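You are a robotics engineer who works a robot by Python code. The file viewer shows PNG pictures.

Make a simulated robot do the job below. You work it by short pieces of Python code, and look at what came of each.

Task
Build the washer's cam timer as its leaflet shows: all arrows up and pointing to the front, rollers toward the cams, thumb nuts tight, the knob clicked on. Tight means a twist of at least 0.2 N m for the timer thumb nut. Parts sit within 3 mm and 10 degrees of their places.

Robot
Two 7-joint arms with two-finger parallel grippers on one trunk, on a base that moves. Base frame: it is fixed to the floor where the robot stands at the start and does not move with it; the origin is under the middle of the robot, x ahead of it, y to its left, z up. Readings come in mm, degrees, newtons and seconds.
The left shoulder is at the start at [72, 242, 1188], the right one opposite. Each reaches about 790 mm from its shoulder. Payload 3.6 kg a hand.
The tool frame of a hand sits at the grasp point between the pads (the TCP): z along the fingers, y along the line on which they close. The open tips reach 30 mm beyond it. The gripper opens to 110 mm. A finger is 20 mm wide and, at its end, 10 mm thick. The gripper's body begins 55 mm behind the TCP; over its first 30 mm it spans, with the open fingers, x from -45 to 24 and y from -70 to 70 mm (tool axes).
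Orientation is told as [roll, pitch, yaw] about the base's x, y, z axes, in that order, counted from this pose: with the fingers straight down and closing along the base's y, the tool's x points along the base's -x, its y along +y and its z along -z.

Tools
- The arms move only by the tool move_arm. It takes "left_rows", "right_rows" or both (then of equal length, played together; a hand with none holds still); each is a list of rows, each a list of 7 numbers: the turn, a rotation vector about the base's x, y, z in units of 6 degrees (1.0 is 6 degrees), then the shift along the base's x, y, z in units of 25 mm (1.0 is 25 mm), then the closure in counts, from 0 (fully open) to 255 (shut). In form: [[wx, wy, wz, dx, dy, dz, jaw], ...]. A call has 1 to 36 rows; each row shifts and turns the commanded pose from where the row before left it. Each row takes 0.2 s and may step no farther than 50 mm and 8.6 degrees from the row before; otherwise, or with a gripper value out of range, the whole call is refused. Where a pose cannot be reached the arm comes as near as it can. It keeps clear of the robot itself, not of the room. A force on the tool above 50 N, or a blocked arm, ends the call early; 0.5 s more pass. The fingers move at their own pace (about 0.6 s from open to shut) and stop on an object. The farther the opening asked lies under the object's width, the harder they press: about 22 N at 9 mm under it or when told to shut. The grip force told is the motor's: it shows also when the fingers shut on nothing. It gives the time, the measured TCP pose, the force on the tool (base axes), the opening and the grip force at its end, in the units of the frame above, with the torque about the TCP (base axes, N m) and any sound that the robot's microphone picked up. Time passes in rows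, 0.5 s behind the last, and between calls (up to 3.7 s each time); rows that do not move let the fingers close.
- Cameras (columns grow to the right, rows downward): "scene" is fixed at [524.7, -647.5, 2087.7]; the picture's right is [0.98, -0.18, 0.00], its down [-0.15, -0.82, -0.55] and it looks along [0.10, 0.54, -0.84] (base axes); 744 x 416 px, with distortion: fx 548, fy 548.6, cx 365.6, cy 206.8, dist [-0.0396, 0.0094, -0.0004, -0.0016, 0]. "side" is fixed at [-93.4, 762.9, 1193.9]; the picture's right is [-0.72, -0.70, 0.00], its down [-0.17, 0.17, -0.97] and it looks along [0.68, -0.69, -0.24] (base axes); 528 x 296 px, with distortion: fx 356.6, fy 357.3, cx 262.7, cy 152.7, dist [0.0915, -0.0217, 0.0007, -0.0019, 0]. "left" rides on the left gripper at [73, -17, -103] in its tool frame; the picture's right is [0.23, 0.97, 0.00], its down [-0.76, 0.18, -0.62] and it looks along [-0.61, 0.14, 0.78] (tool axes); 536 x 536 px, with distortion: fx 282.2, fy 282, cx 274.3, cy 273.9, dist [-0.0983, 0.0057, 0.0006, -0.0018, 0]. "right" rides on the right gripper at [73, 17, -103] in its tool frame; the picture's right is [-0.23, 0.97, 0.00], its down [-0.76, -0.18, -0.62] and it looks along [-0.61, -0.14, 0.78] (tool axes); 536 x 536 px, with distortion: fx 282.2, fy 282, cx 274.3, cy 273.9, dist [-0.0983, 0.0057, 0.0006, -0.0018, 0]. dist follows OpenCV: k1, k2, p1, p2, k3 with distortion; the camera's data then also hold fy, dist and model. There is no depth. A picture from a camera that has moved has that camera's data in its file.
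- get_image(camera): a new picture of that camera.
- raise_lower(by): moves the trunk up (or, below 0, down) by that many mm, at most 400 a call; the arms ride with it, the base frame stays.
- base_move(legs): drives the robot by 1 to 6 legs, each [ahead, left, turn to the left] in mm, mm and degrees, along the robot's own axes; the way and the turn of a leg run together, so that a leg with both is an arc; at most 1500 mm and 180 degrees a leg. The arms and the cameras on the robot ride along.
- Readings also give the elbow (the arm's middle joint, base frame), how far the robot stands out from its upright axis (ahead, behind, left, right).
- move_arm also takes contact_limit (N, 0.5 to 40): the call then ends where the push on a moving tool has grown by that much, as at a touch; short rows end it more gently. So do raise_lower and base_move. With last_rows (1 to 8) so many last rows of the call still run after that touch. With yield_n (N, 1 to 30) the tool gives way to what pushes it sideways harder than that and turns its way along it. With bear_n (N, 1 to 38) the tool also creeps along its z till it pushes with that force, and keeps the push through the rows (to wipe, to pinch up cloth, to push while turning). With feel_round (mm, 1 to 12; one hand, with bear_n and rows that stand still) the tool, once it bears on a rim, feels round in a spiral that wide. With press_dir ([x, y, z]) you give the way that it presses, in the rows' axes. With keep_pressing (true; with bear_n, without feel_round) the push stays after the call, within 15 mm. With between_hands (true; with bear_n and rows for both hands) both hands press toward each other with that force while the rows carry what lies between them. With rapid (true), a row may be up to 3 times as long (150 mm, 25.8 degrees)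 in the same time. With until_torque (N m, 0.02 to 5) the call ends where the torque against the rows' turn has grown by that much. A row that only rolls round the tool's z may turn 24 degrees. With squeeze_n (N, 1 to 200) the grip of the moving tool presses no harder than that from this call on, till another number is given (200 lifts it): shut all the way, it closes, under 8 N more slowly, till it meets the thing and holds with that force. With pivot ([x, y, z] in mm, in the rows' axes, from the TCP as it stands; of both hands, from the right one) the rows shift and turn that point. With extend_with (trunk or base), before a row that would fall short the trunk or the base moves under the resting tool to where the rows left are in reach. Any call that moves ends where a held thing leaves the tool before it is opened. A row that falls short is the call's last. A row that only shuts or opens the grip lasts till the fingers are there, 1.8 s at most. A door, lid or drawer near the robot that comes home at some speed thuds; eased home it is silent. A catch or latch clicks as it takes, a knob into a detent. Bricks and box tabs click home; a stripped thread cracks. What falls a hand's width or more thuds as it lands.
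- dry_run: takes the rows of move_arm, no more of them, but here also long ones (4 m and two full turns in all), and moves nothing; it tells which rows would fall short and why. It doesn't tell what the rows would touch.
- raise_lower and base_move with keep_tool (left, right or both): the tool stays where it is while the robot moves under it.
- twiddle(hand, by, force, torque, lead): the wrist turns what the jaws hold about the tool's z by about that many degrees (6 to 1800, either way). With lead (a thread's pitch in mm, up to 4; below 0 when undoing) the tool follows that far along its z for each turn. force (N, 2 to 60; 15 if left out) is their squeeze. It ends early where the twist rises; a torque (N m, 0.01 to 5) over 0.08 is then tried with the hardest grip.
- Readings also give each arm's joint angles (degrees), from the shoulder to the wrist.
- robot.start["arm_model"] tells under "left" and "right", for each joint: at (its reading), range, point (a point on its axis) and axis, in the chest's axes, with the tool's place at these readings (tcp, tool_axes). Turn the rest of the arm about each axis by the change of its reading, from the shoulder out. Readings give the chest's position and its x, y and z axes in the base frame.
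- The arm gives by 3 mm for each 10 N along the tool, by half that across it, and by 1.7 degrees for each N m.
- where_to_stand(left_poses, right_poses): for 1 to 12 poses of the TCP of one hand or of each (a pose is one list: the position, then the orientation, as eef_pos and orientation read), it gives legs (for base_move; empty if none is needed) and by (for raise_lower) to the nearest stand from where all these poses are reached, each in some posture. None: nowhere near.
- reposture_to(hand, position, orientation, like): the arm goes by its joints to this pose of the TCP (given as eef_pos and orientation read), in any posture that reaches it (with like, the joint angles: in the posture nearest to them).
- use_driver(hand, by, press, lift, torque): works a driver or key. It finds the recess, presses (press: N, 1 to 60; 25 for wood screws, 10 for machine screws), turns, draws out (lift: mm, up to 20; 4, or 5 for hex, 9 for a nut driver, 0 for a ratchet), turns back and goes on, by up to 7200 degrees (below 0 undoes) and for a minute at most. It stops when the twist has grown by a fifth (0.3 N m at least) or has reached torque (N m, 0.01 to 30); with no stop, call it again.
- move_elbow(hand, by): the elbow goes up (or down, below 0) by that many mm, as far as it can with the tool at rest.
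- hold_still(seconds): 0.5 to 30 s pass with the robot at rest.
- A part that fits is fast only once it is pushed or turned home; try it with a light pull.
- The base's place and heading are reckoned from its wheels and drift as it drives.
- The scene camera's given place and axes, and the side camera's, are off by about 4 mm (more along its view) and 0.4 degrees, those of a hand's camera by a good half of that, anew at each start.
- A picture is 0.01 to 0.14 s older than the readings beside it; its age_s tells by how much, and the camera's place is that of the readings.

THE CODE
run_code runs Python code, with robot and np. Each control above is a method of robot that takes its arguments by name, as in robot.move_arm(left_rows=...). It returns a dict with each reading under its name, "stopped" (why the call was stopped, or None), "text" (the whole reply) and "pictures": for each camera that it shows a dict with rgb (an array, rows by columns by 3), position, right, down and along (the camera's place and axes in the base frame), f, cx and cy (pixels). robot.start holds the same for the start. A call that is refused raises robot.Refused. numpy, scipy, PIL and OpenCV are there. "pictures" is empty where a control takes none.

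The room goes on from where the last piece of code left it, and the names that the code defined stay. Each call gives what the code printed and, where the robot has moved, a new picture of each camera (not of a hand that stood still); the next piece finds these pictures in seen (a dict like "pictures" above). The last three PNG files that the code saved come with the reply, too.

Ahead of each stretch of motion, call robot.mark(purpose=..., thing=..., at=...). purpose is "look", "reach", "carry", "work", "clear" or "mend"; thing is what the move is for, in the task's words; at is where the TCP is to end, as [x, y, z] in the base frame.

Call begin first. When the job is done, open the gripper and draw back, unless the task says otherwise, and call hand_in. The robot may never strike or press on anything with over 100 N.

Request:
begin()

```text
The code runs in /workdir/runs/start0.
time: 0.0
left_eef_pos: [413.1, 203.8, 1196.3]
left_orientation: [0.1, 0.0, 0.1]
left_ft_force: [-0.5, -0.3, -0.2]
left_moment: [0.0, 0.01, -0.02]
left_width: 110.1
left_grasp_force: 0.1
left_joint angles: [135.0, 45.9, -98.1, 109.1, 162.8, -123.0, 106.6]
left_elbow: [264.9, 445.4, 1325.7]
right_eef_pos: [442.7, -171.7, 1206.6]
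right_orientation: [0.0, -0.1, -0.1]
right_ft_force: [-1.0, -0.6, 0.2]
right_moment: [0.0, 0.08, -0.01]
right_width: 110.3
right_grasp_force: 0.0
right_joint angles: [134.5, 37.8, -99.1, 100.0, -101.7, 121.9, -159.9]
right_elbow: [290.9, -408.0, 1339.4]
trunk travel left (down, up): [-304.0, 459.0]
robot x, y, heading: [0.2, 2.7, -0.1]
stands out: [498.0, 270.0, 512.0, 478.0]
chest position: [52.5, 0.0, 1190.8]
chest axes: [[0.9895, 0.0, -0.1447], [0.0, 1.0, 0.0], [0.1447, 0.0, 0.9895]]
at 0 s; pictures: scene, right, left, side
```

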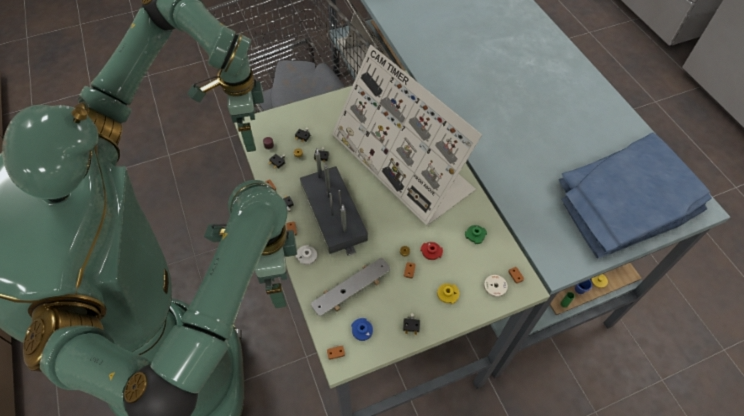

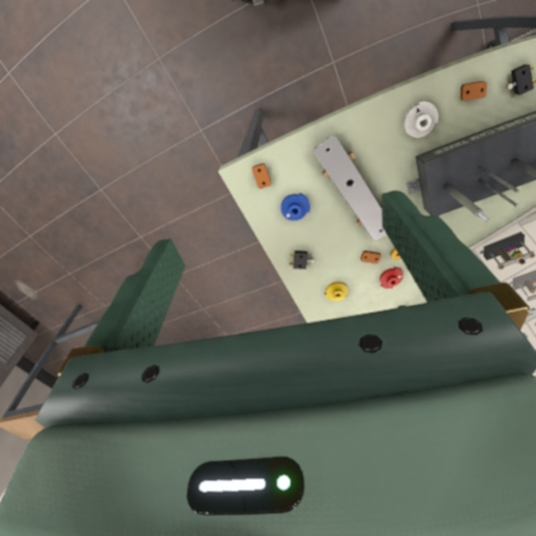

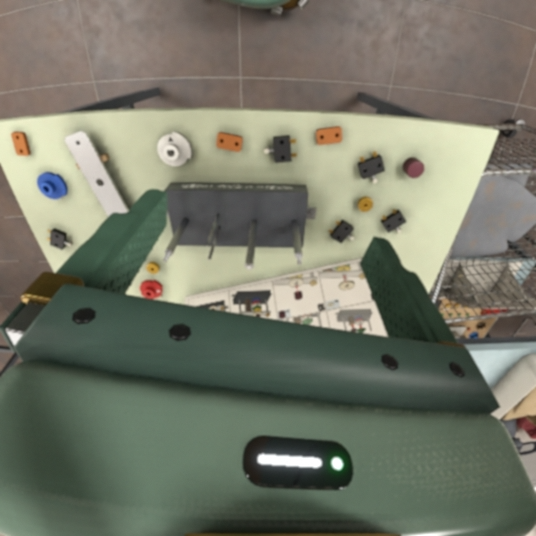

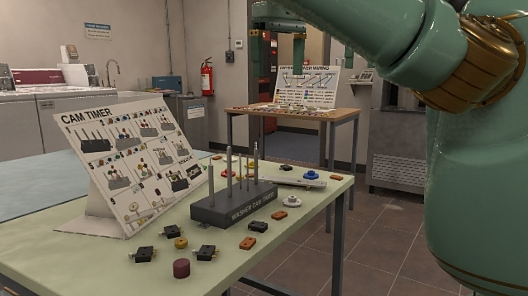

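```python
import cv2, os, json
from PIL import Image
print(robot.start.keys())
P0=robot.start['pictures']
for k,v in P0.items():
    print(k,{a:(b if a!='rgb' else b.shape) for a,b in v.items()})
print(json.dumps(robot.start['arm_model'],default=str))
def crop(img,box,s,name):
    x0,y0,x1,y1=box
    c=img[y0:y1,x0:x1]
    c=cv2.resize(c,None,fx=s,fy=s,interpolation=cv2.INTER_CUBIC)
    Image.fromarray(c).save(name)
crop(P0['scene']['rgb'],(320,30,500,230),6,'a.png')
crop(P0['scene']['rgb'],(230,100,560,390),4,'b.png')
crop(P0['side']['rgb'],(40,80,360,296),4,'c.png')
```

```text
dict_keys(['stopped', 'text', 'time', 'left_eef_pos', 'left_orientation', 'left_ft_force', 'left_moment', 'left_width', 'left_grasp_force', 'left_joint angles', 'left_elbow', 'right_eef_pos', 'right_orientation', 'right_ft_force', 'right_moment', 'right_width', 'right_grasp_force', 'right_joint angles', 'right_elbow', 'trunk travel left (down, up)', 'robot x, y, heading', 'stands out', 'chest position', 'chest axes', 'pictures', 'arm_model'])
scene {'position': array([ 524.7, -647.5, 2087.7]), 'right': array([ 0.9837, -0.1798,  0.    ]), 'down': array([-0.1502, -0.8218, -0.5495]), 'along': array([ 0.0988,  0.5406, -0.8355]), 'f': 548.0, 'cx': 365.6, 'cy': 206.8, 'fy': 548.6, 'dist': array([-0.0396,  0.0094, -0.0004, -0.0016,  0.    ]), 'model': 'radial', 'age_s': 0.055, 'rgb': (416, 744, 3)}
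right {'position': array([ 370.1, -155.1, 1308.6]), 'right': array([2.267e-01, 9.740e-01, 7.000e-04]), 'down': array([ 0.7625, -0.1779,  0.6221]), 'along': array([ 0.6059, -0.1405, -0.7829]), 'f': 282.2, 'cx': 274.3, 'cy': 273.9, 'fy': 282.0, 'dist': array([-0.0983,  0.0057,  0.0006, -0.0018,  0.    ]), 'model': 'radial', 'age_s': 0.027, 'rgb': (536, 536, 3)}
left {'position': array([ 340.1,  187.4, 1298.3]), 'right': array([-2.283e-01,  9.735e-01, -1.000e-04]), 'down': array([0.7619, 0.1788, 0.6226]), 'along': array([ 0.6062,  0.142 , -0.7826]), 'f': 282.2, 'cx': 274.3, 'cy': 273.9, 'fy': 282.0, 'dist': array([-0.0983,  0.0057,  0.0006, -0.0018,  0.    ]), 'model': 'radial', 'age_s': 0.03, 'rgb': (536, 536, 3)}
side {'position': array([ -93.4,  762.9, 1193.9]), 'right': array([-0.7156, -0.6985,  0.    ]), 'down': array([-0.1695,  0.1737, -0.9701]), 'along': array([ 0.6776, -0.6942, -0.2427]), 'f': 356.6, 'cx': 262.7, 'cy': 152.7, 'fy': 357.3, 'dist': array([ 0.0915, -0.0217,  0.0007, -0.0019,  0.    ]), 'model': 'radial', 'age_s': 0.058, 'rgb': (296, 528, 3)}
{"left": {"at": [134.99, 45.85, -98.08, 109.13, 162.75, -122.98, 106.58], "range": [[-66.0, 170.0], [-23.0, 147.0], [-147.0, 147.0], [2.0, 144.0], [-164.0, 164.0], [-164.0, 164.0], [-172.0, 172.0]], "point": [[19.3, 173.7, 0.2], [19.3, 241.7, 0.2], [65.4, 308.8, 46.3], [190.5, 445.4, 165.7], [247.3, 376.9, 203.3], [327.0, 203.3, 246.3], [335.0, 203.3, 191.9]], "axis": [[0.0, -1.0, 0.0], [-0.7073, 0.0, 0.7069], [-0.4923, -0.7175, -0.4927], [0.629, 0.098, -0.7712], [-0.4071, 0.8867, -0.2194], [-0.8938, 0.2464, 0.3747], [-0.1448, 0.0001, 0.9895]], "slides": [false, false, false, false, false, false, false], "tcp": [354.6, 203.2, 58.3], "tool_axes": [[-0.9895, -0.0009, -0.1448], [-0.0009, 1.0, -0.0003], [0.1448, -0.0001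, -0.9895]]}, "right": {"at": [134.48, 37.82, -99.07, 99.97, -101.68, 121.91, -159.9], "range": [[-66.0, 170.0], [-23.0, 147.0], [-147.0, 147.0], [2.0, 144.0], [-164.0, 164.0], [-164.0, 164.0], [-172.0, 172.0]], "point": [[19.3, -173.7, 0.2], [19.3, -241.7, 0.2], [72.1, -299.1, 52.0], [210.9, -410.3, 182.1], [270.1, -343.4, 219.0], [355.6, -172.1, 260.5], [363.5, -172.1, 206.0]], "axis": [[0.0, -1.0, 0.0], [0.7011, 0.0, -0.7131], [0.5633, -0.6132, 0.5538], [-0.6234, 0.1245, 0.772], [0.4366, 0.8744, 0.2115], [-0.2224, 0.8132, -0.5379], [0.1444, 0.0001, -0.9895]], "slides": [false, false, false, false, false, false, false], "tcp": [383.0, -172.1, 72.5], "tool_axes": [[-0.9895, -0.0003, -0.1444], [-0.0003, 1.0, 0.0], [0.1444, 0.0001, -0.9895]]}}
at 0 s; pictures: a.png, b.png, c.png
```

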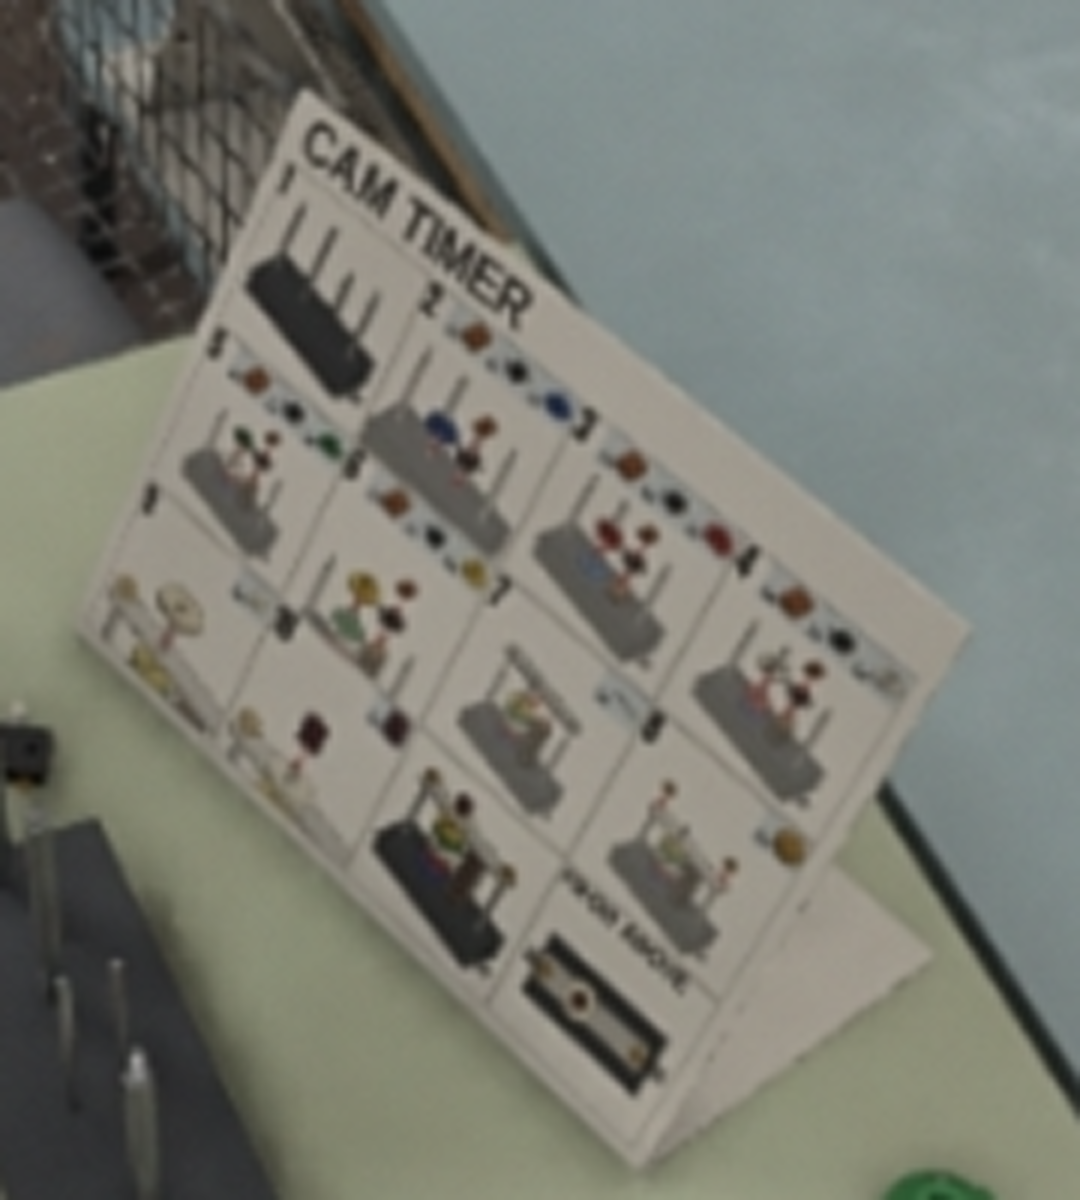

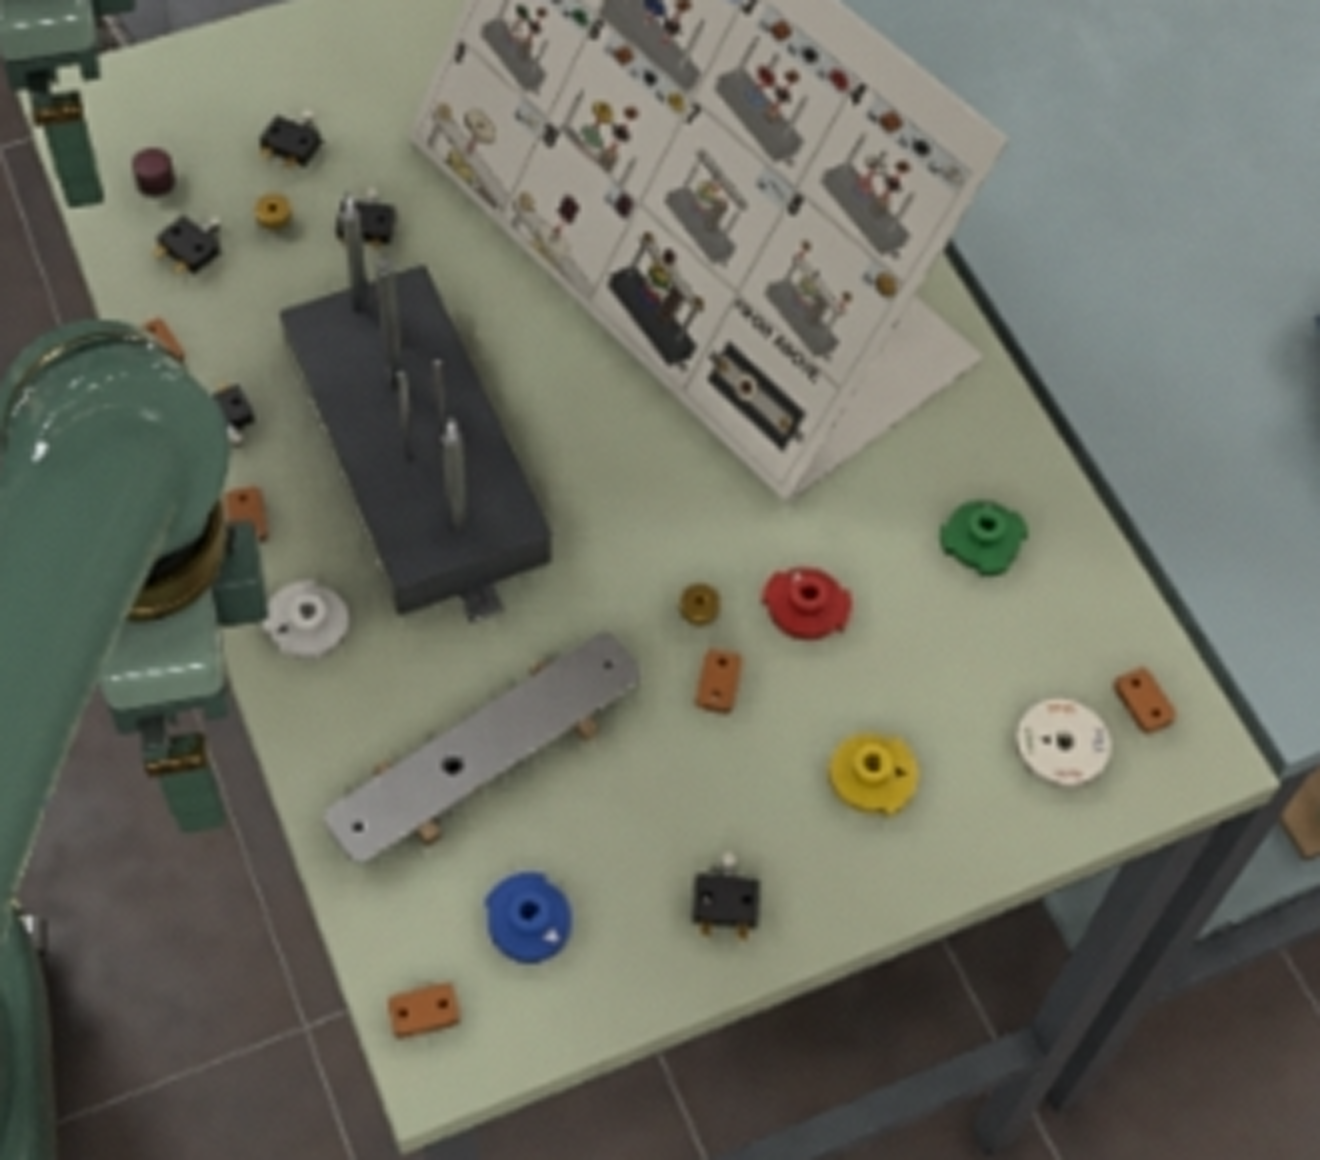

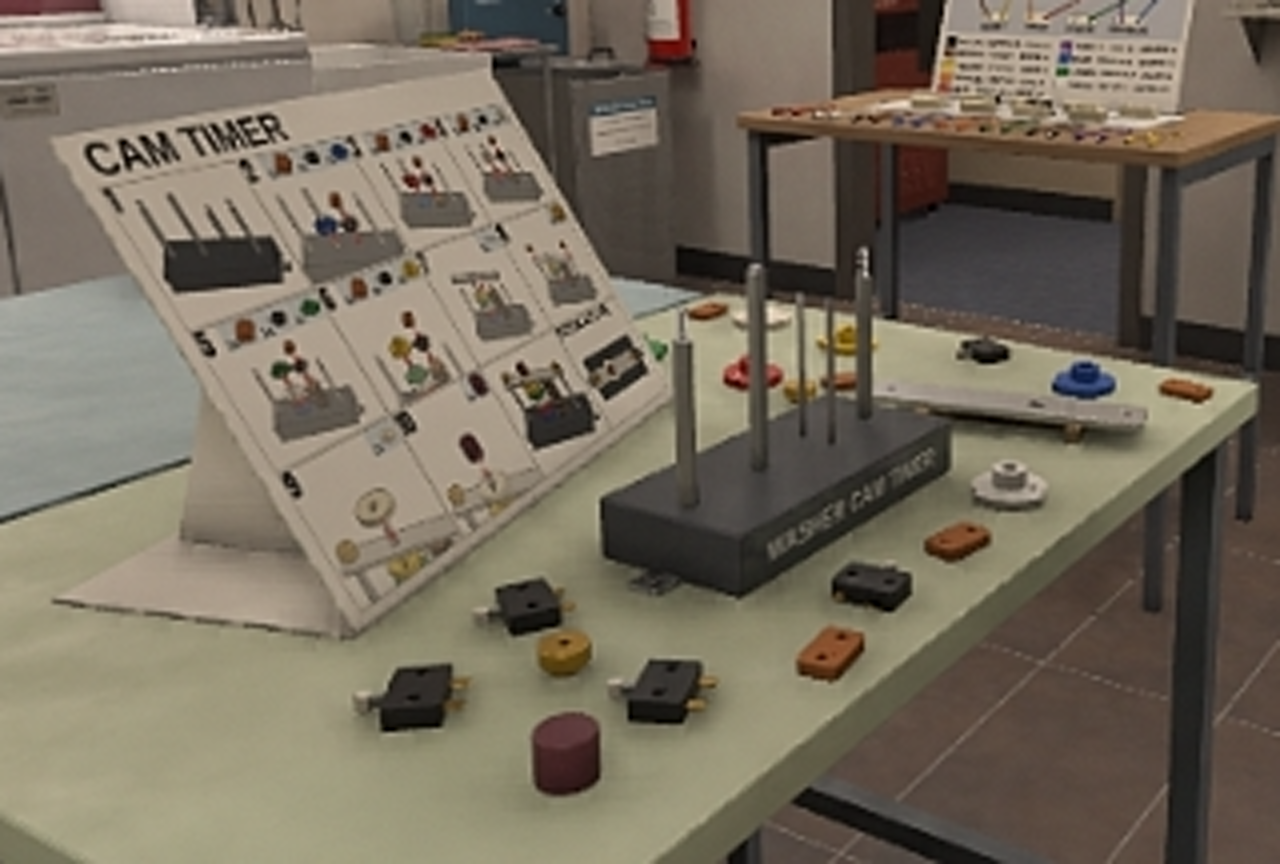

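```python
from scipy.spatial.transform import Rotation as Rot
from scipy.optimize import least_squares
def Kof(c): return np.array([[c['f'],0,c['cx']],[0,c.get('fy',c['f']),c['cy']],[0,0,1.]])
def Rof(c):
    R=np.array([c['right'],c['down'],c['along']],float)
    u,s,vt=np.linalg.svd(R); return u@vt
def proj(c,P):
    P=np.atleast_2d(np.array(P,float))
    X=(P-c['position'])@Rof(c).T
    x=X[:,0]/X[:,2];y=X[:,1]/X[:,2]
    k1,k2,p1,p2,k3=c['dist'];r2=x*x+y*y
    rad=1+k1*r2+k2*r2**2+k3*r2**3
    xd=x*rad+2*p1*x*y+p2*(r2+2*x*x); yd=y*rad+p1*(r2+2*y*y)+2*p2*x*y
    return np.stack([c['f']*xd+c['cx'],c.get('fy',c['f'])*yd+c['cy']],1)
def ray(c,uv):
    uv=np.array(uv,float).reshape(-1,1,2)
    n=cv2.undistortPointsIter(uv,Kof(c),np.array(c['dist']),None,None,(3,100,1e-9)).reshape(-1,2)
    d=np.c_[n,np.ones(len(n))]@Rof(c)
    return d/np.linalg.norm(d,axis=1)[:,None]
def onz(c,uv,z):
    d=ray(c,uv); t=(z-c['position'][2])/d[:,2]
    return np.squeeze(c['position']+d*t[:,None])
def tri(obs):
    A=np.zeros((3,3));b=np.zeros(3)
    for c,uv in obs:
        d=ray(c,uv)[0];M=np.eye(3)-np.outer(d,d);A+=M;b+=M@c['position']
    p=np.linalg.solve(A,b)
    return p,[np.round(proj(c,p)[0]-np.array(uv),1) for c,uv in obs]
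def cropg(c,box,s,name,step=10,pts=None):
    img=c['rgb'] if isinstance(c,dict) else c
    x0,y0,x1,y1=box
    im=cv2.resize(img[y0:y1,x0:x1],None,fx=s,fy=s,interpolation=cv2.INTER_CUBIC).copy()
    for x in range((x0//step+1)*step,x1,step):
        X=int((x-x0+0.5)*s); cv2.line(im,(X,0),(X,6),(255,255,0),1)
        if x%(2*step)==0: cv2.putText(im,str(x),(X-12,18),0,0.4,(255,255,0),1)
    for y in range((y0//step+1)*step,y1,step):
        Y=int((y-y0+0.5)*s); cv2.line(im,(0,Y),(6,Y),(255,255,0),1)
        if y%(2*step)==0: cv2.putText(im,str(y),(8,Y+4),0,0.4,(255,255,0),1)
    if pts is not None:
        for p in np.atleast_2d(pts):
            cv2.drawMarker(im,(int(round((p[0]-x0+0.5)*s-0.5)),int(round((p[1]-y0+0.5)*s-0.5))),(255,0,255),0,7,1)
    Image.fromarray(im).save(name)
cropg(P0['left'],(0,100,270,320),5,'a.png')
cropg(P0['left'],(250,100,450,320),5,'b.png')
cropg(P0['right'],(210,50,536,330),4,'c.png')
```

```text
at 0 s; pictures: a.png, b.png, c.png
```

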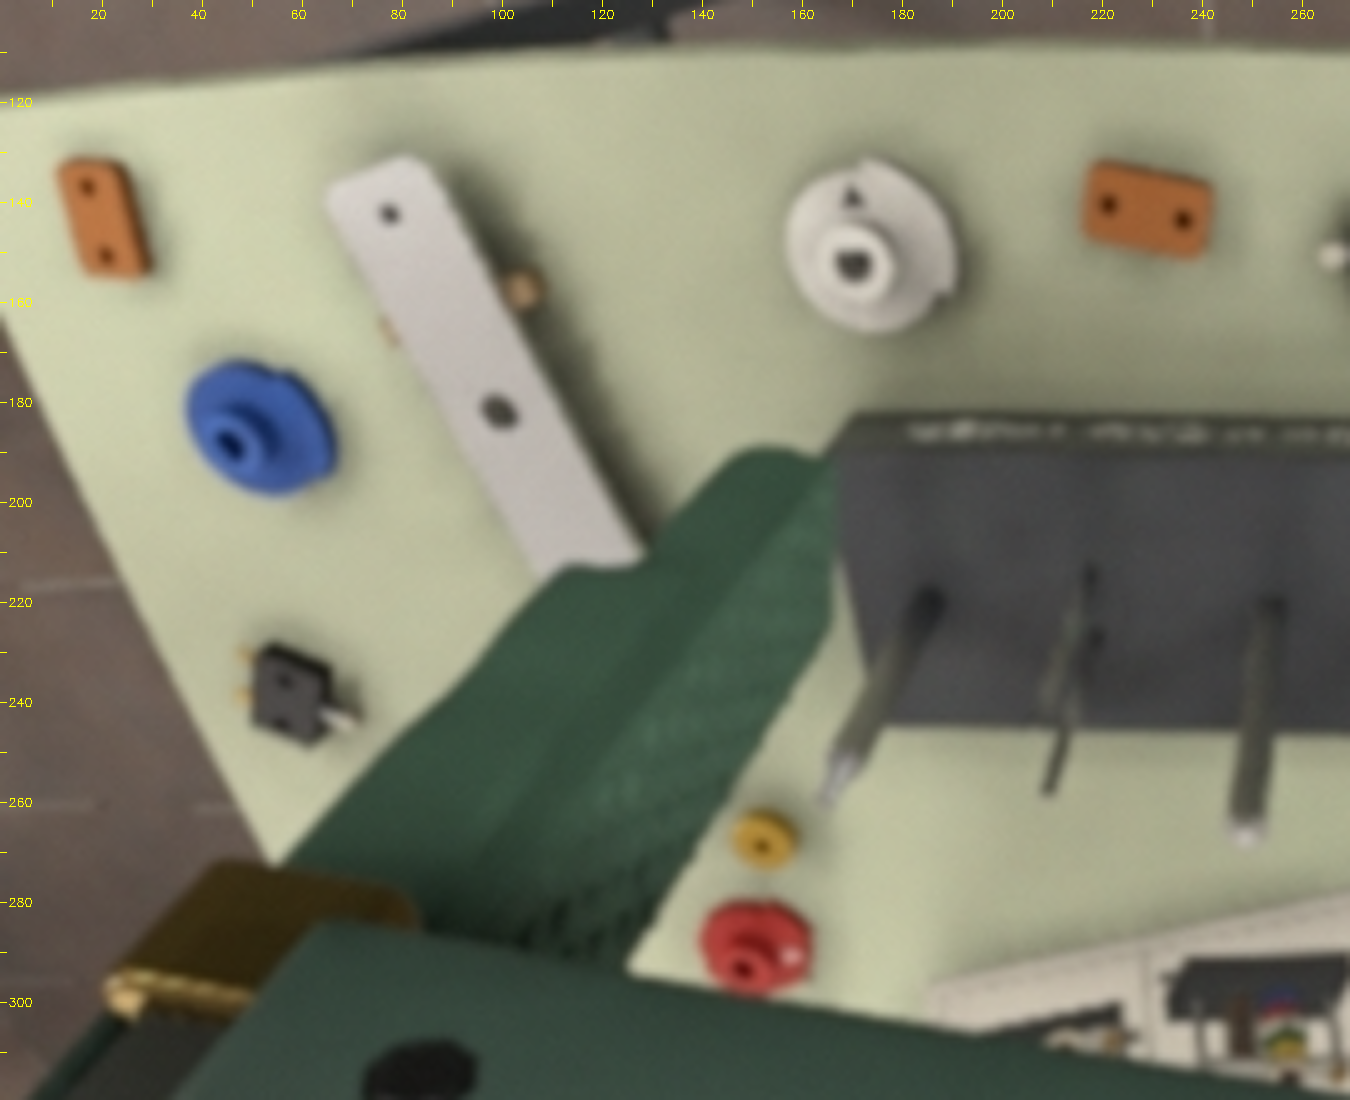

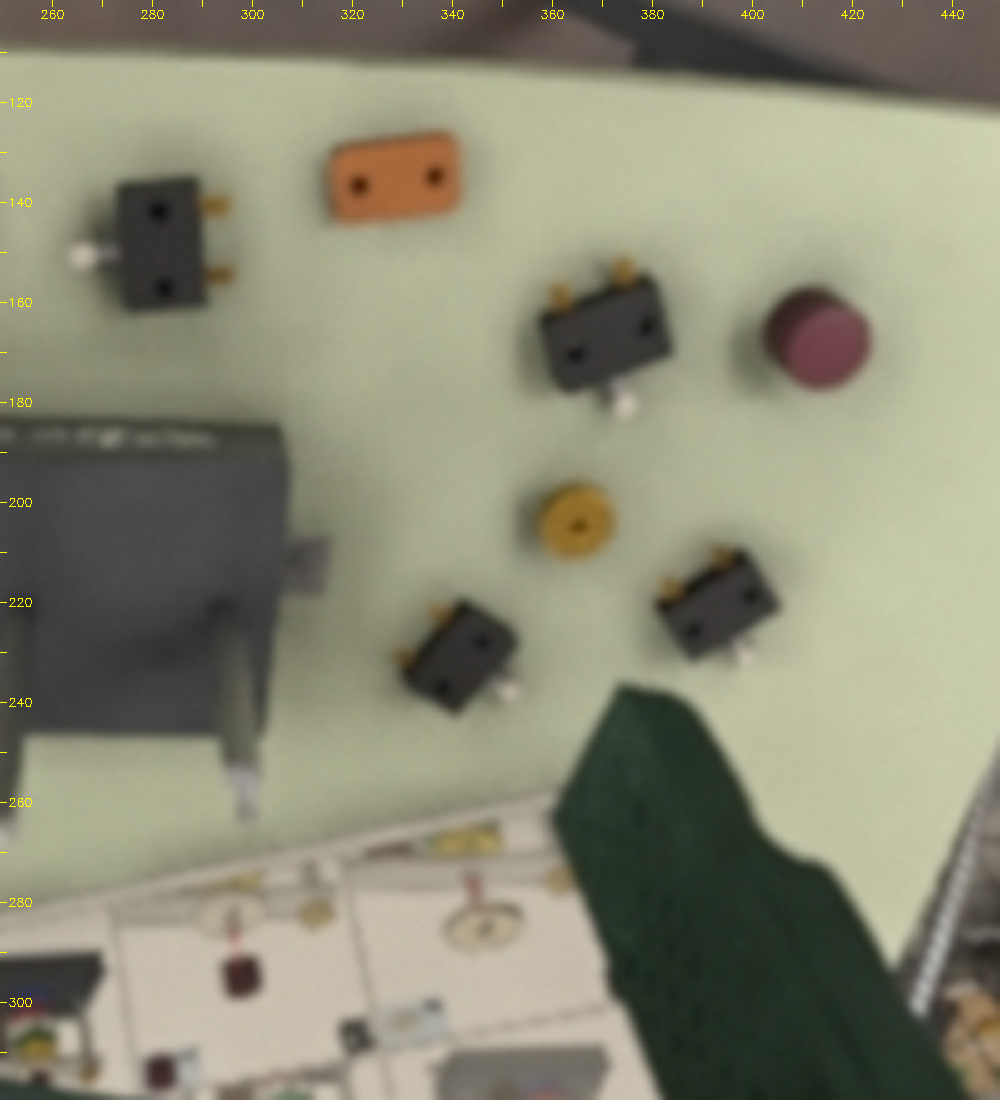

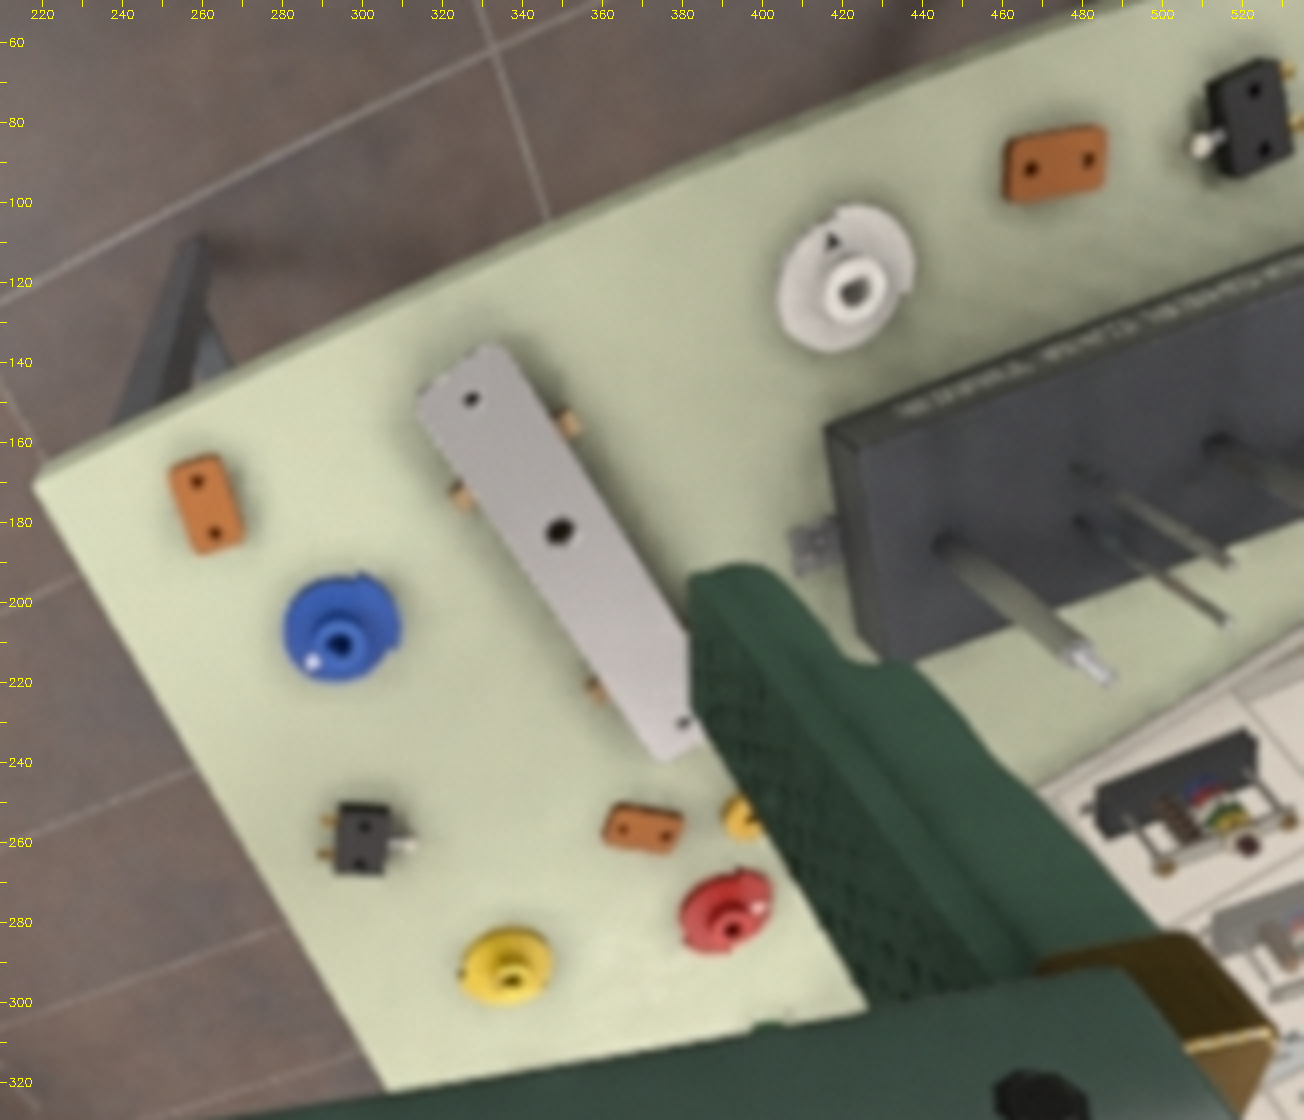

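```python
L,Rr,S,D=P0['left'],P0['right'],P0['scene'],P0['side']
la=lambda x,y:(x/5-.5,y/5-.5+100)
lb=lambda x,y:(x/5-.5+250,y/5-.5+100)
rc=lambda x,y:(x/4-.5+210,y/4-.5+50)
sb=lambda x,y:(x/4-.5+230,y/4-.5+100)
dc=lambda x,y:(x/4-.5+40,y/4-.5+80)
F={
's1a':[(L,la(87,187)),(Rr,rc(197,482)),(S,sb(402,1013))],
's1b':[(L,la(106,256)),(Rr,rc(215,533)),(S,sb(443,1004))],
'blue':[(L,la(232,444)),(Rr,rc(340,644)),(S,sb(529,910))],
'white':[(L,la(853,264)),(Rr,rc(853,291)),(S,sb(307,610)),(D,dc(1010,466))],
'pl_a':[(L,la(390,213)),(Rr,rc(471,399)),(S,sb(357,826))],
'pl_m':[(L,la(499,412)),(Rr,rc(559,531)),(S,sb(453,766))],
'pl_b':[(Rr,rc(683,722)),(S,sb(608,664))],
's2a':[(L,la(1108,204)),(Rr,rc(1031,168))],
's2b':[(L,la(1184,219)),(Rr,rc(1088,160)),(S,sb(243,498))],
'w1a':[(L,lb(159,211)),(Rr,rc(1254,90))],
'w1b':[(L,lb(165,288)),(Rr,rc(1264,148)),(S,sb(236,401))],
'w2a':[(L,la(285,681)),(Rr,rc(364,826)),(S,sb(707,899))],
'w2b':[(L,la(281,724)),(Rr,rc(360,863)),(S,sb(746,900))],
'red':[(L,la(743,968)),(Rr,rc(732,930)),(S,sb(809,593))],
'yel':[(Rr,rc(512,980)),(S,sb(872,763))],
'nutR':[(L,la(762,845)),(S,sb(699,602))],
'nutL':[(L,lb(578,525)),(S,sb(272,207)),(D,dc(565,640))],
'knob':[(L,lb(825,346)),(S,sb(152,163)),(D,dc(566,728))],
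'postRtip':[(L,la(826,800)),(Rr,rc(1108,679)),(S,sb(451,423)),(D,dc(863,247))],
'postLtip':[(L,lb(247,818)),(S,sb(349,199)),(D,dc(682,310))],
'shafttip':[(L,la(1246,835)),(S,sb(384,270)),(D,dc(756,266))],
'rodFtip':[(Rr,rc(1229,563)),(S,sb(402,373)),(D,dc(830,300))],
'rodBtip':[(L,la(1048,795)),(Rr,rc(1226,622)),(S,sb(438,361)),(D,dc(800,293))],
'postRfoot':[(L,la(932,600)),(Rr,rc(942,543)),(S,sb(459,523)),(D,dc(865,415))],
'postLfoot':[(L,lb(221,607)),(S,sb(358,310)),(D,dc(689,503))],
'shaftfoot':[(L,la(1272,605)),(Rr,rc(1215,443)),(D,dc(760,467))],
'corner':[(Rr,rc(35,484)),(S,sb(402,1140)),(D,dc(1255,384))],
}
for k,o in F.items():
    p,e=tri(o); print(k,np.round(p,1),[list(x) for x in e])
```

```text
s1a [ 517.5 -218.   823.5] [[np.float64(0.7), np.float64(0.2)], [np.float64(-0.9), np.float64(0.3)], [np.float64(-0.3), np.float64(-0.3)]]
s1b [ 541.8 -216.6  822.7] [[np.float64(0.8), np.float64(0.3)], [np.float64(-1.0), np.float64(0.4)], [np.float64(-0.4), np.float64(-0.4)]]
blue [ 601.  -172.8  834.8] [[np.float64(0.9), np.float64(0.5)], [np.float64(-1.2), np.float64(0.3)], [np.float64(-0.5), np.float64(-0.4)]]
white [492.7  51.9 841.1] [[np.float64(-1.5), np.float64(-0.2)], [np.float64(-1.4), np.float64(1.3)], [np.float64(-1.5), np.float64(-0.7)], [np.float64(-1.1), np.float64(0.5)]]
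pl_a [506.7 -99.9 833.1] [[np.float64(0.7), np.float64(0.2)], [np.float64(-1.1), np.float64(0.8)], [np.float64(-0.5), np.float64(-0.4)]]
pl_m [570.8 -70.  832.3] [[np.float64(0.9), np.float64(0.2)], [np.float64(-1.6), np.float64(0.8)], [np.float64(-0.6), np.float64(-0.6)]]
pl_b [682.5 -14.  825.2] [[np.float64(-0.9), np.float64(-0.3)], [np.float64(0.1), np.float64(-0.7)]]
s2a [459.3 130.1 830.9] [[np.float64(0.0), np.float64(-0.7)], [np.float64(0.1), np.float64(0.7)]]
s2b [461.4 154.4 824.6] [[np.float64(0.4), np.float64(0.1)], [np.float64(-2.1), np.float64(1.6)], [np.float64(-1.0), np.float64(-0.7)]]
w1a [439.2 222.1 835.4] [[np.float64(0.1), np.float64(-0.9)], [np.float64(0.1), np.float64(0.9)]]
w1b [464.5 231.  829.2] [[np.float64(0.4), np.float64(-0.1)], [np.float64(-2.1), np.float64(2.1)], [np.float64(-1.2), np.float64(-0.7)]]
w2a [ 709.6 -181.   826.1] [[np.float64(0.9), np.float64(0.0)], [np.float64(-1.6), np.float64(0.3)], [np.float64(-0.2), np.float64(-0.9)]]
w2b [ 731.9 -187.   827.4] [[np.float64(0.9), np.float64(0.2)], [np.float64(-1.4), np.float64(0.3)], [np.float64(-0.4), np.float64(-0.6)]]
red [818.5   8.3 835.5] [[np.float64(0.8), np.float64(0.4)], [np.float64(-1.8), np.float64(0.2)], [np.float64(-0.6), np.float64(-0.7)]]
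yel [ 831.3 -114.1  830.1] [[np.float64(-0.9), np.float64(-0.4)], [np.float64(0.2), np.float64(-0.9)]]
nutR [748.7  15.7 829.1] [[np.float64(0.0), np.float64(0.0)], [np.float64(-0.0), np.float64(0.0)]]
nutL [509.6 391.5 834.9] [[np.float64(-1.1), np.float64(0.6)], [np.float64(-0.7), np.float64(-0.1)], [np.float64(-0.5), np.float64(0.3)]]
knob [426.7 444.  841.3] [[np.float64(-1.1), np.float64(0.8)], [np.float64(-0.7), np.float64(-0.2)], [np.float64(-0.3), np.float64(0.3)]]
postRtip [597.3  87.2 981.8] [[np.float64(-2.1), np.float64(0.9)], [np.float64(-2.2), np.float64(1.3)], [np.float64(-1.7), np.float64(-1.3)], [np.float64(-0.6), np.float64(1.1)]]
postLtip [561.2 271.1 979.7] [[np.float64(-2.4), np.float64(0.2)], [np.float64(-0.8), np.float64(-0.7)], [np.float64(-0.7), np.float64(0.6)]]
shafttip [575.2 202.1 991.1] [[np.float64(-3.2), np.float64(0.4)], [np.float64(-0.8), np.float64(-1.2)], [np.float64(-0.5), np.float64(1.1)]]
rodFtip [573.9 140.8 960.8] [[np.float64(-2.3), np.float64(2.1)], [np.float64(-1.7), np.float64(-0.3)], [np.float64(-0.6), np.float64(0.1)]]
rodBtip [597.2 146.7 960.7] [[np.float64(-1.4), np.float64(0.8)], [np.float64(-1.6), np.float64(1.5)], [np.float64(-1.8), np.float64(-0.6)], [np.float64(-0.7), np.float64(0.8)]]
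postRfoot [597.6  87.4 860.7] [[np.float64(-1.4), np.float64(0.3)], [np.float64(-1.6), np.float64(1.4)], [np.float64(-1.8), np.float64(-0.7)], [np.float64(-1.0), np.float64(0.6)]]
postLfoot [559.2 270.7 859.5] [[np.float64(-1.5), np.float64(0.5)], [np.float64(-0.5), np.float64(-0.7)], [np.float64(-0.1), np.float64(0.7)]]
shaftfoot [569.7 205.7 864. ] [[np.float64(0.2), np.float64(-0.3)], [np.float64(-0.3), np.float64(0.1)], [np.float64(-0.1), np.float64(-0.2)]]
corner [ 504.2 -289.3  819.2] [[np.float64(-1.8), np.float64(1.2)], [np.float64(-1.4), np.float64(-0.6)], [np.float64(-0.8), np.float64(0.5)]]
at 0 s; pictures: none, as the robot has not moved
```

```python
def avg_image(cam,n=6):
    ims=[];c=None
    for i in range(n):
        r=robot.get_image(camera=cam); c=r['pictures'][cam]; ims.append(c['rgb'].astype(float))
    c=dict(c); c['rgb']=np.clip(np.mean(ims,0)+.5,0,255).astype(np.uint8); c['t']=r.get('time'); return c
def warp(c,O,U,V,w,h):
    # pixel (i,j) -> O+U*i+V*j
    ii,jj=np.meshgrid(np.arange(w),np.arange(h))
    P=np.array(O,float)+ii.reshape(-1,1)*np.array(U,float)+jj.reshape(-1,1)*np.array(V,float)
    uv=proj(c,P).reshape(h,w,2).astype(np.float32)
    return cv2.remap(c['rgb'],uv[...,0],uv[...,1],cv2.INTER_CUBIC)
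def topview(c,xr,yr,z,s,name=None,step=50,pts=None):
    # picture up = +x, picture left = +y
    w=int((yr[1]-yr[0])*s);h=int((xr[1]-xr[0])*s)
    im=warp(c,[xr[1],yr[1],z],[0,-1/s,0],[-1/s,0,0],w,h).copy()
    if step:
        for y in np.arange(np.ceil(yr[0]/step)*step,yr[1],step):
            X=int(round((yr[1]-y)*s)); cv2.line(im,(X,0),(X,8),(255,0,255),1); cv2.putText(im,str(int(y)),(X-12,20),0,0.4,(255,0,255),1)
        for x in np.arange(np.ceil(xr[0]/step)*step,xr[1],step):
            Y=int(round((xr[1]-x)*s)); cv2.line(im,(0,Y),(8,Y),(255,0,255),1); cv2.putText(im,str(int(x)),(10,Y+4),0,0.4,(255,0,255),1)
    if pts is not None:
        for p in np.atleast_2d(pts):
            cv2.drawMarker(im,(int(round((yr[1]-p[1])*s)),int(round((xr[1]-p[0])*s))),(0,255,255),0,7,1)
    if name: Image.fromarray(im).save(name)
    return im
S=avg_image('scene',4); D=avg_image('side',4); print(S['t'],D['t'])
topview(S,(300,1080),(-320,620),826,1.4,'a.png')
sa=lambda x,y:(x/6-.5+320,y/6-.5+30)
C={}
for k,o in {'TL':[(S,sa(303,88)),(D,dc(50,138))],'TR':[(S,sa(972,627)),(D,dc(490,68))],'BL':[(S,sa(76,628)),(D,dc(355,632))],'BR':[(S,sa(638,1166)),(D,dc(672,398))]}.items():
    C[k],e=tri(o);print(k,C[k].round(1),e)
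def leaf(c,name,s=3.2):
    U=(C['TR']-C['TL']+C['BR']-C['BL'])/2;V=(C['BL']-C['TL']+C['BR']-C['TR'])/2
    w=int(np.linalg.norm(U)*s);h=int(np.linalg.norm(V)*s)
    Image.fromarray(warp(c,C['TL'],U/w,V/h,w,h)).save(name)
leaf(S,'b.png');leaf(D,'c.png')
```

```text
None None
TL [ 751.3  523.1 1085.4] [array([ 0.1, -0.5]), array([0.6, 0.5])]
TR [ 953.8  153.9 1088.3] [array([-0.1,  0.2]), array([-0.1, -0.1])]
BL [622.4 449.  822. ] [array([ 0.1, -0.1]), array([0.2, 0.1])]
BR [823.8  85.7 823.7] [array([-0.2,  0.4]), array([-0.3, -0.2])]
at 0 s; pictures: a.png, b.png, c.png
```

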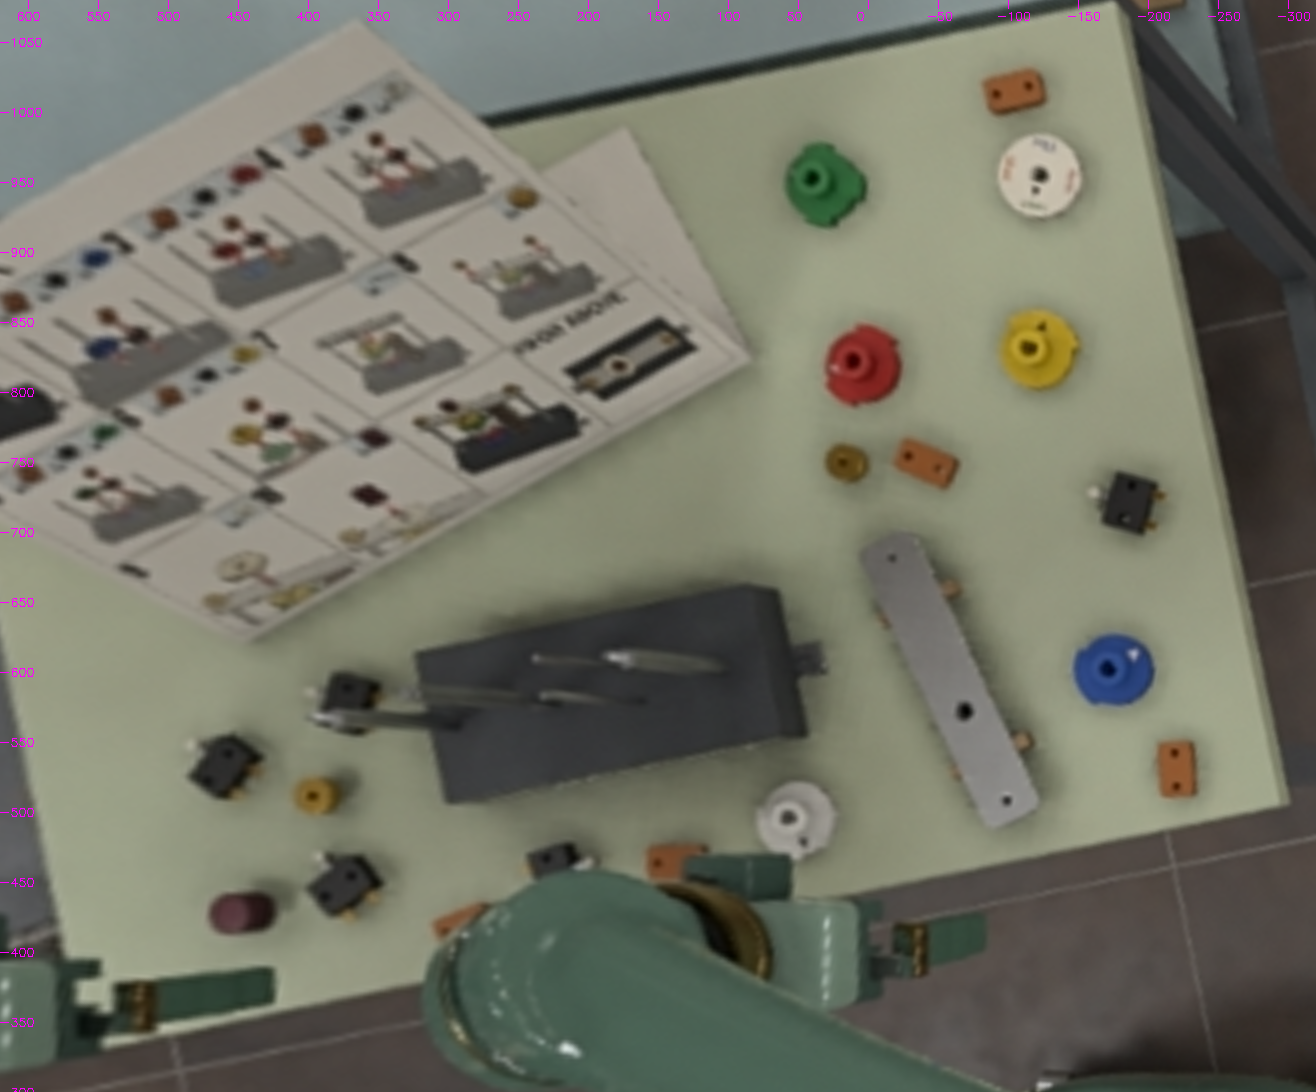

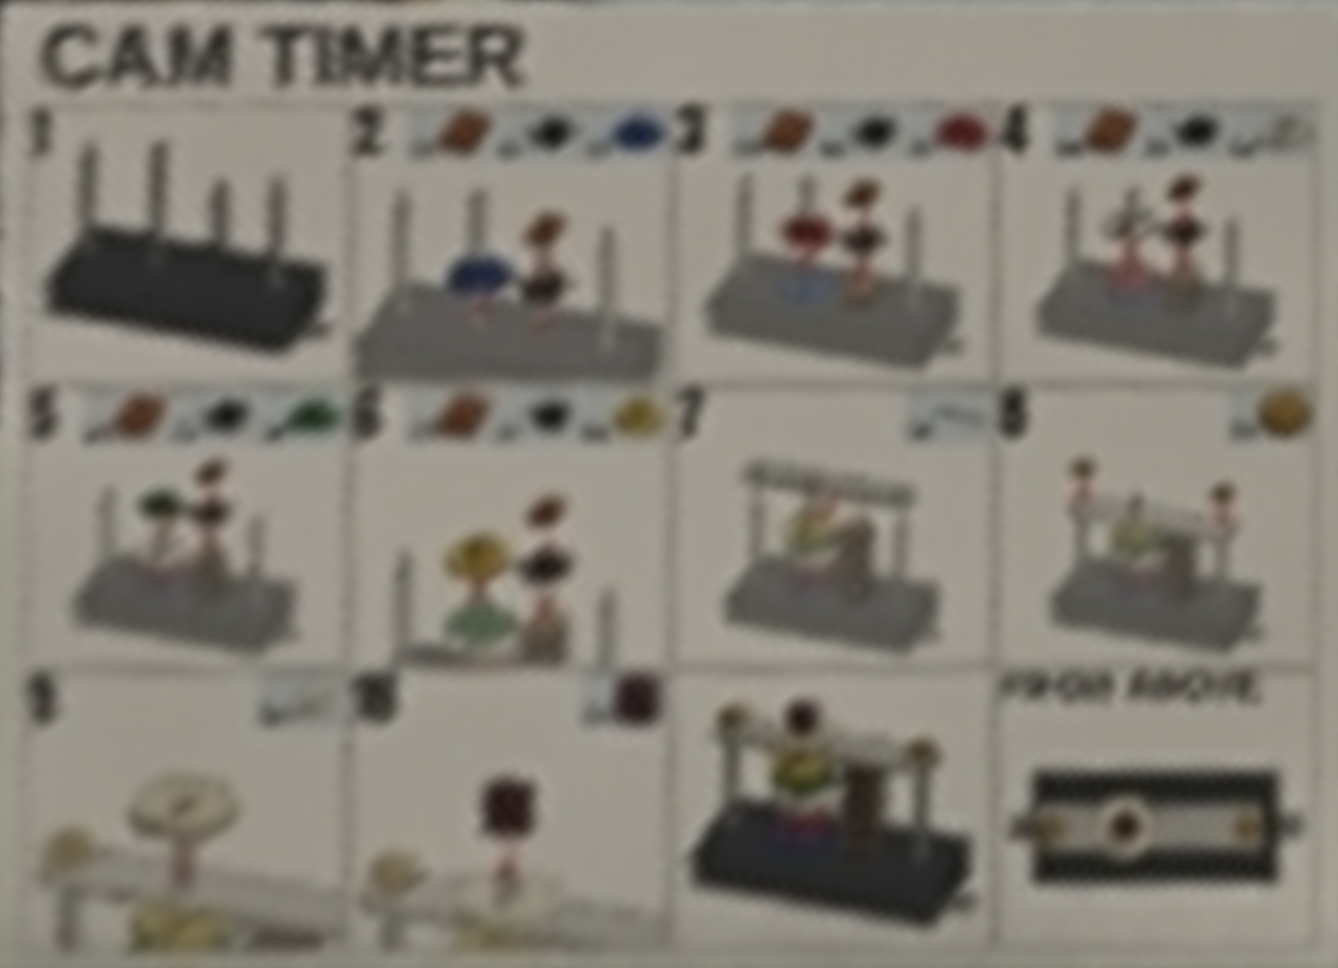

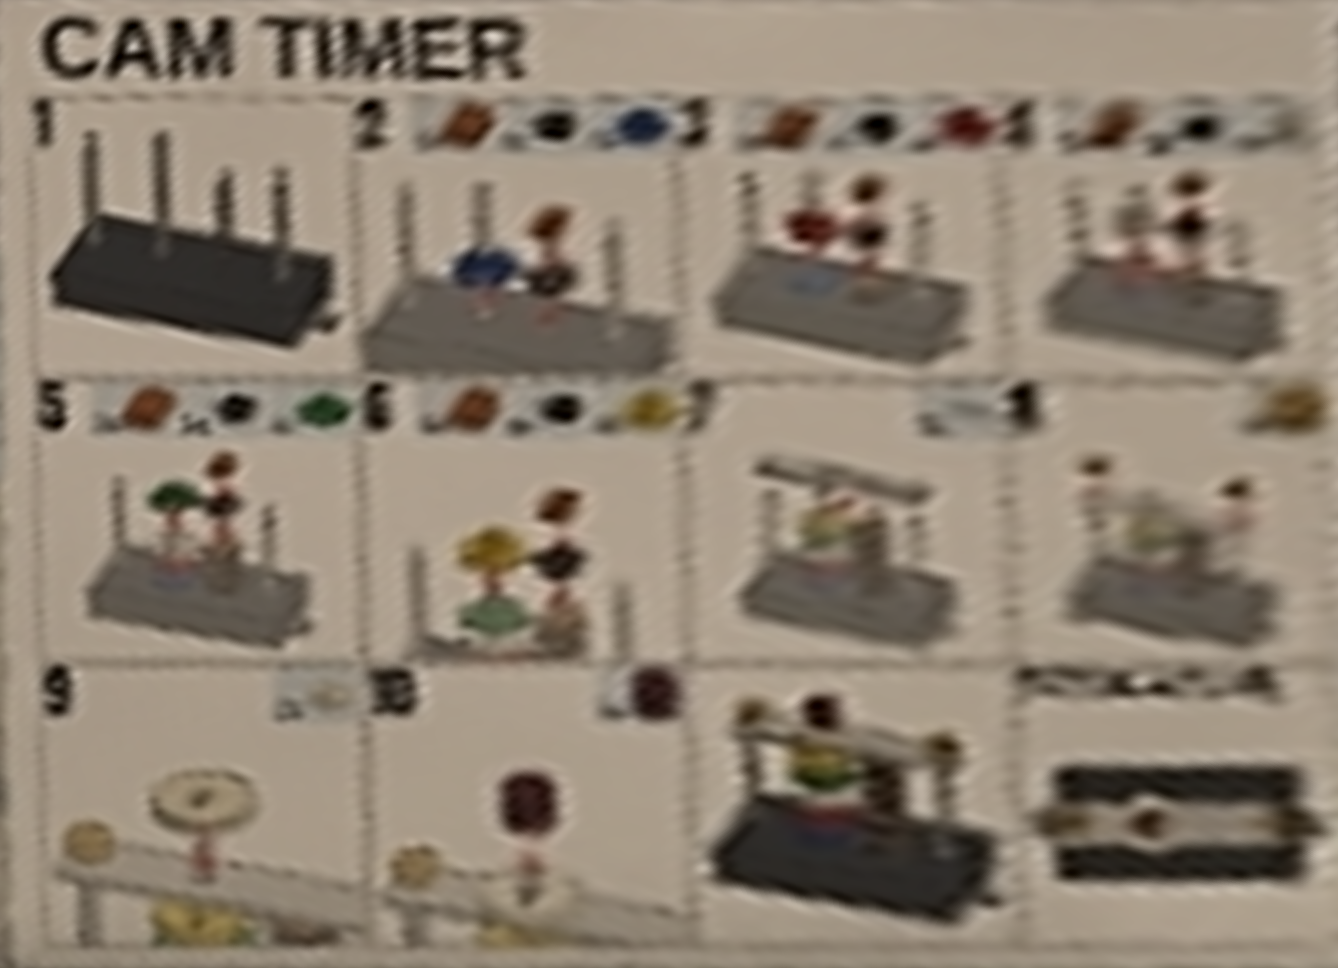

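```python
def wts(**k):
    try:
        r=robot.where_to_stand(**k); print(r['text'])
    except Exception as e: print('ERR',e)
wts(right_poses=[[1015,-104,850,0,0,11]])
wts(right_poses=[[948,32,860,0,0,11]])
wts(right_poses=[[955,-122,850,0,0,11]])
wts(right_poses=[[831,-120,860,0,0,11],[819,6,860,0,0,11]])
wts(right_poses=[[1015,-104,850,0,0,11],[948,32,860,0,0,11],[573,205,1040,0,0,11],[585,144,1000,0,0,101],[530,-218,850,0,0,0]],
    left_poses=[[427,444,860,0,0,0],[420,290,850,0,0,0],[585,144,910,0,0,-79],[573,205,1040,0,0,11]])
print(robot.dry_run(right_rows=[[0,0,0,(1015-443)/25,(-104+172)/25,(850-1207)/25,0]])['text'])
print(robot.dry_run(right_rows=[[0,0,0,(831-443)/25,(-120+172)/25,(850-1207)/25,0]])['text'])
print(robot.dry_run(right_rows=[[0,0,0,(720-443)/25,(-180+172)/25,(850-1207)/25,0]])['text'])
```

```text
legs: [[300.0, -75.0, 0.0], [0.0, 0.0, 60.0]]
by: 0.0
legs: [[300.0, 150.0, 0.0], [0.0, 0.0, 30.0]]
by: 0.0
legs: [[300.0, 75.0, 0.0], [0.0, 0.0, 30.0]]
by: 0.0
legs: [[300.0, 150.0, 0.0]]
by: 0.0
legs: [[300.0, 0.0, 0.0], [0.0, 0.0, 60.0]]
by: 100.0
right hand would fall short: row 1 (row 1: joint 7 at its end (1 is at the shoulder); short by 507.0 mm and 0.0 degrees; no clear posture reaches the last pose from here; it does with the base 300.0 mm ahead and 0.0 to the left and the trunk moved by -300.0; with extend_with the robot looks for a place from which the rows are in reach)
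right hand would fall short: row 1 (row 1: joint 7 at its end (1 is at the shoulder); short by 292.0 mm and 0.0 degrees; no clear posture reaches the last pose from here; it does with the base 200.0 mm ahead and 0.0 to the left and the trunk moved by -150.0; with extend_with the robot looks for a place from which the rows are in reach)
right hand would fall short: row 1 (row 1: joint 7 at its end (1 is at the shoulder); short by 153.0 mm and 0.0 degrees; the last pose is in reach with the trunk moved by -250.0 mm; with extend_with the robot looks for a place from which the rows are in reach)
at 0 s; pictures: scene, side
```

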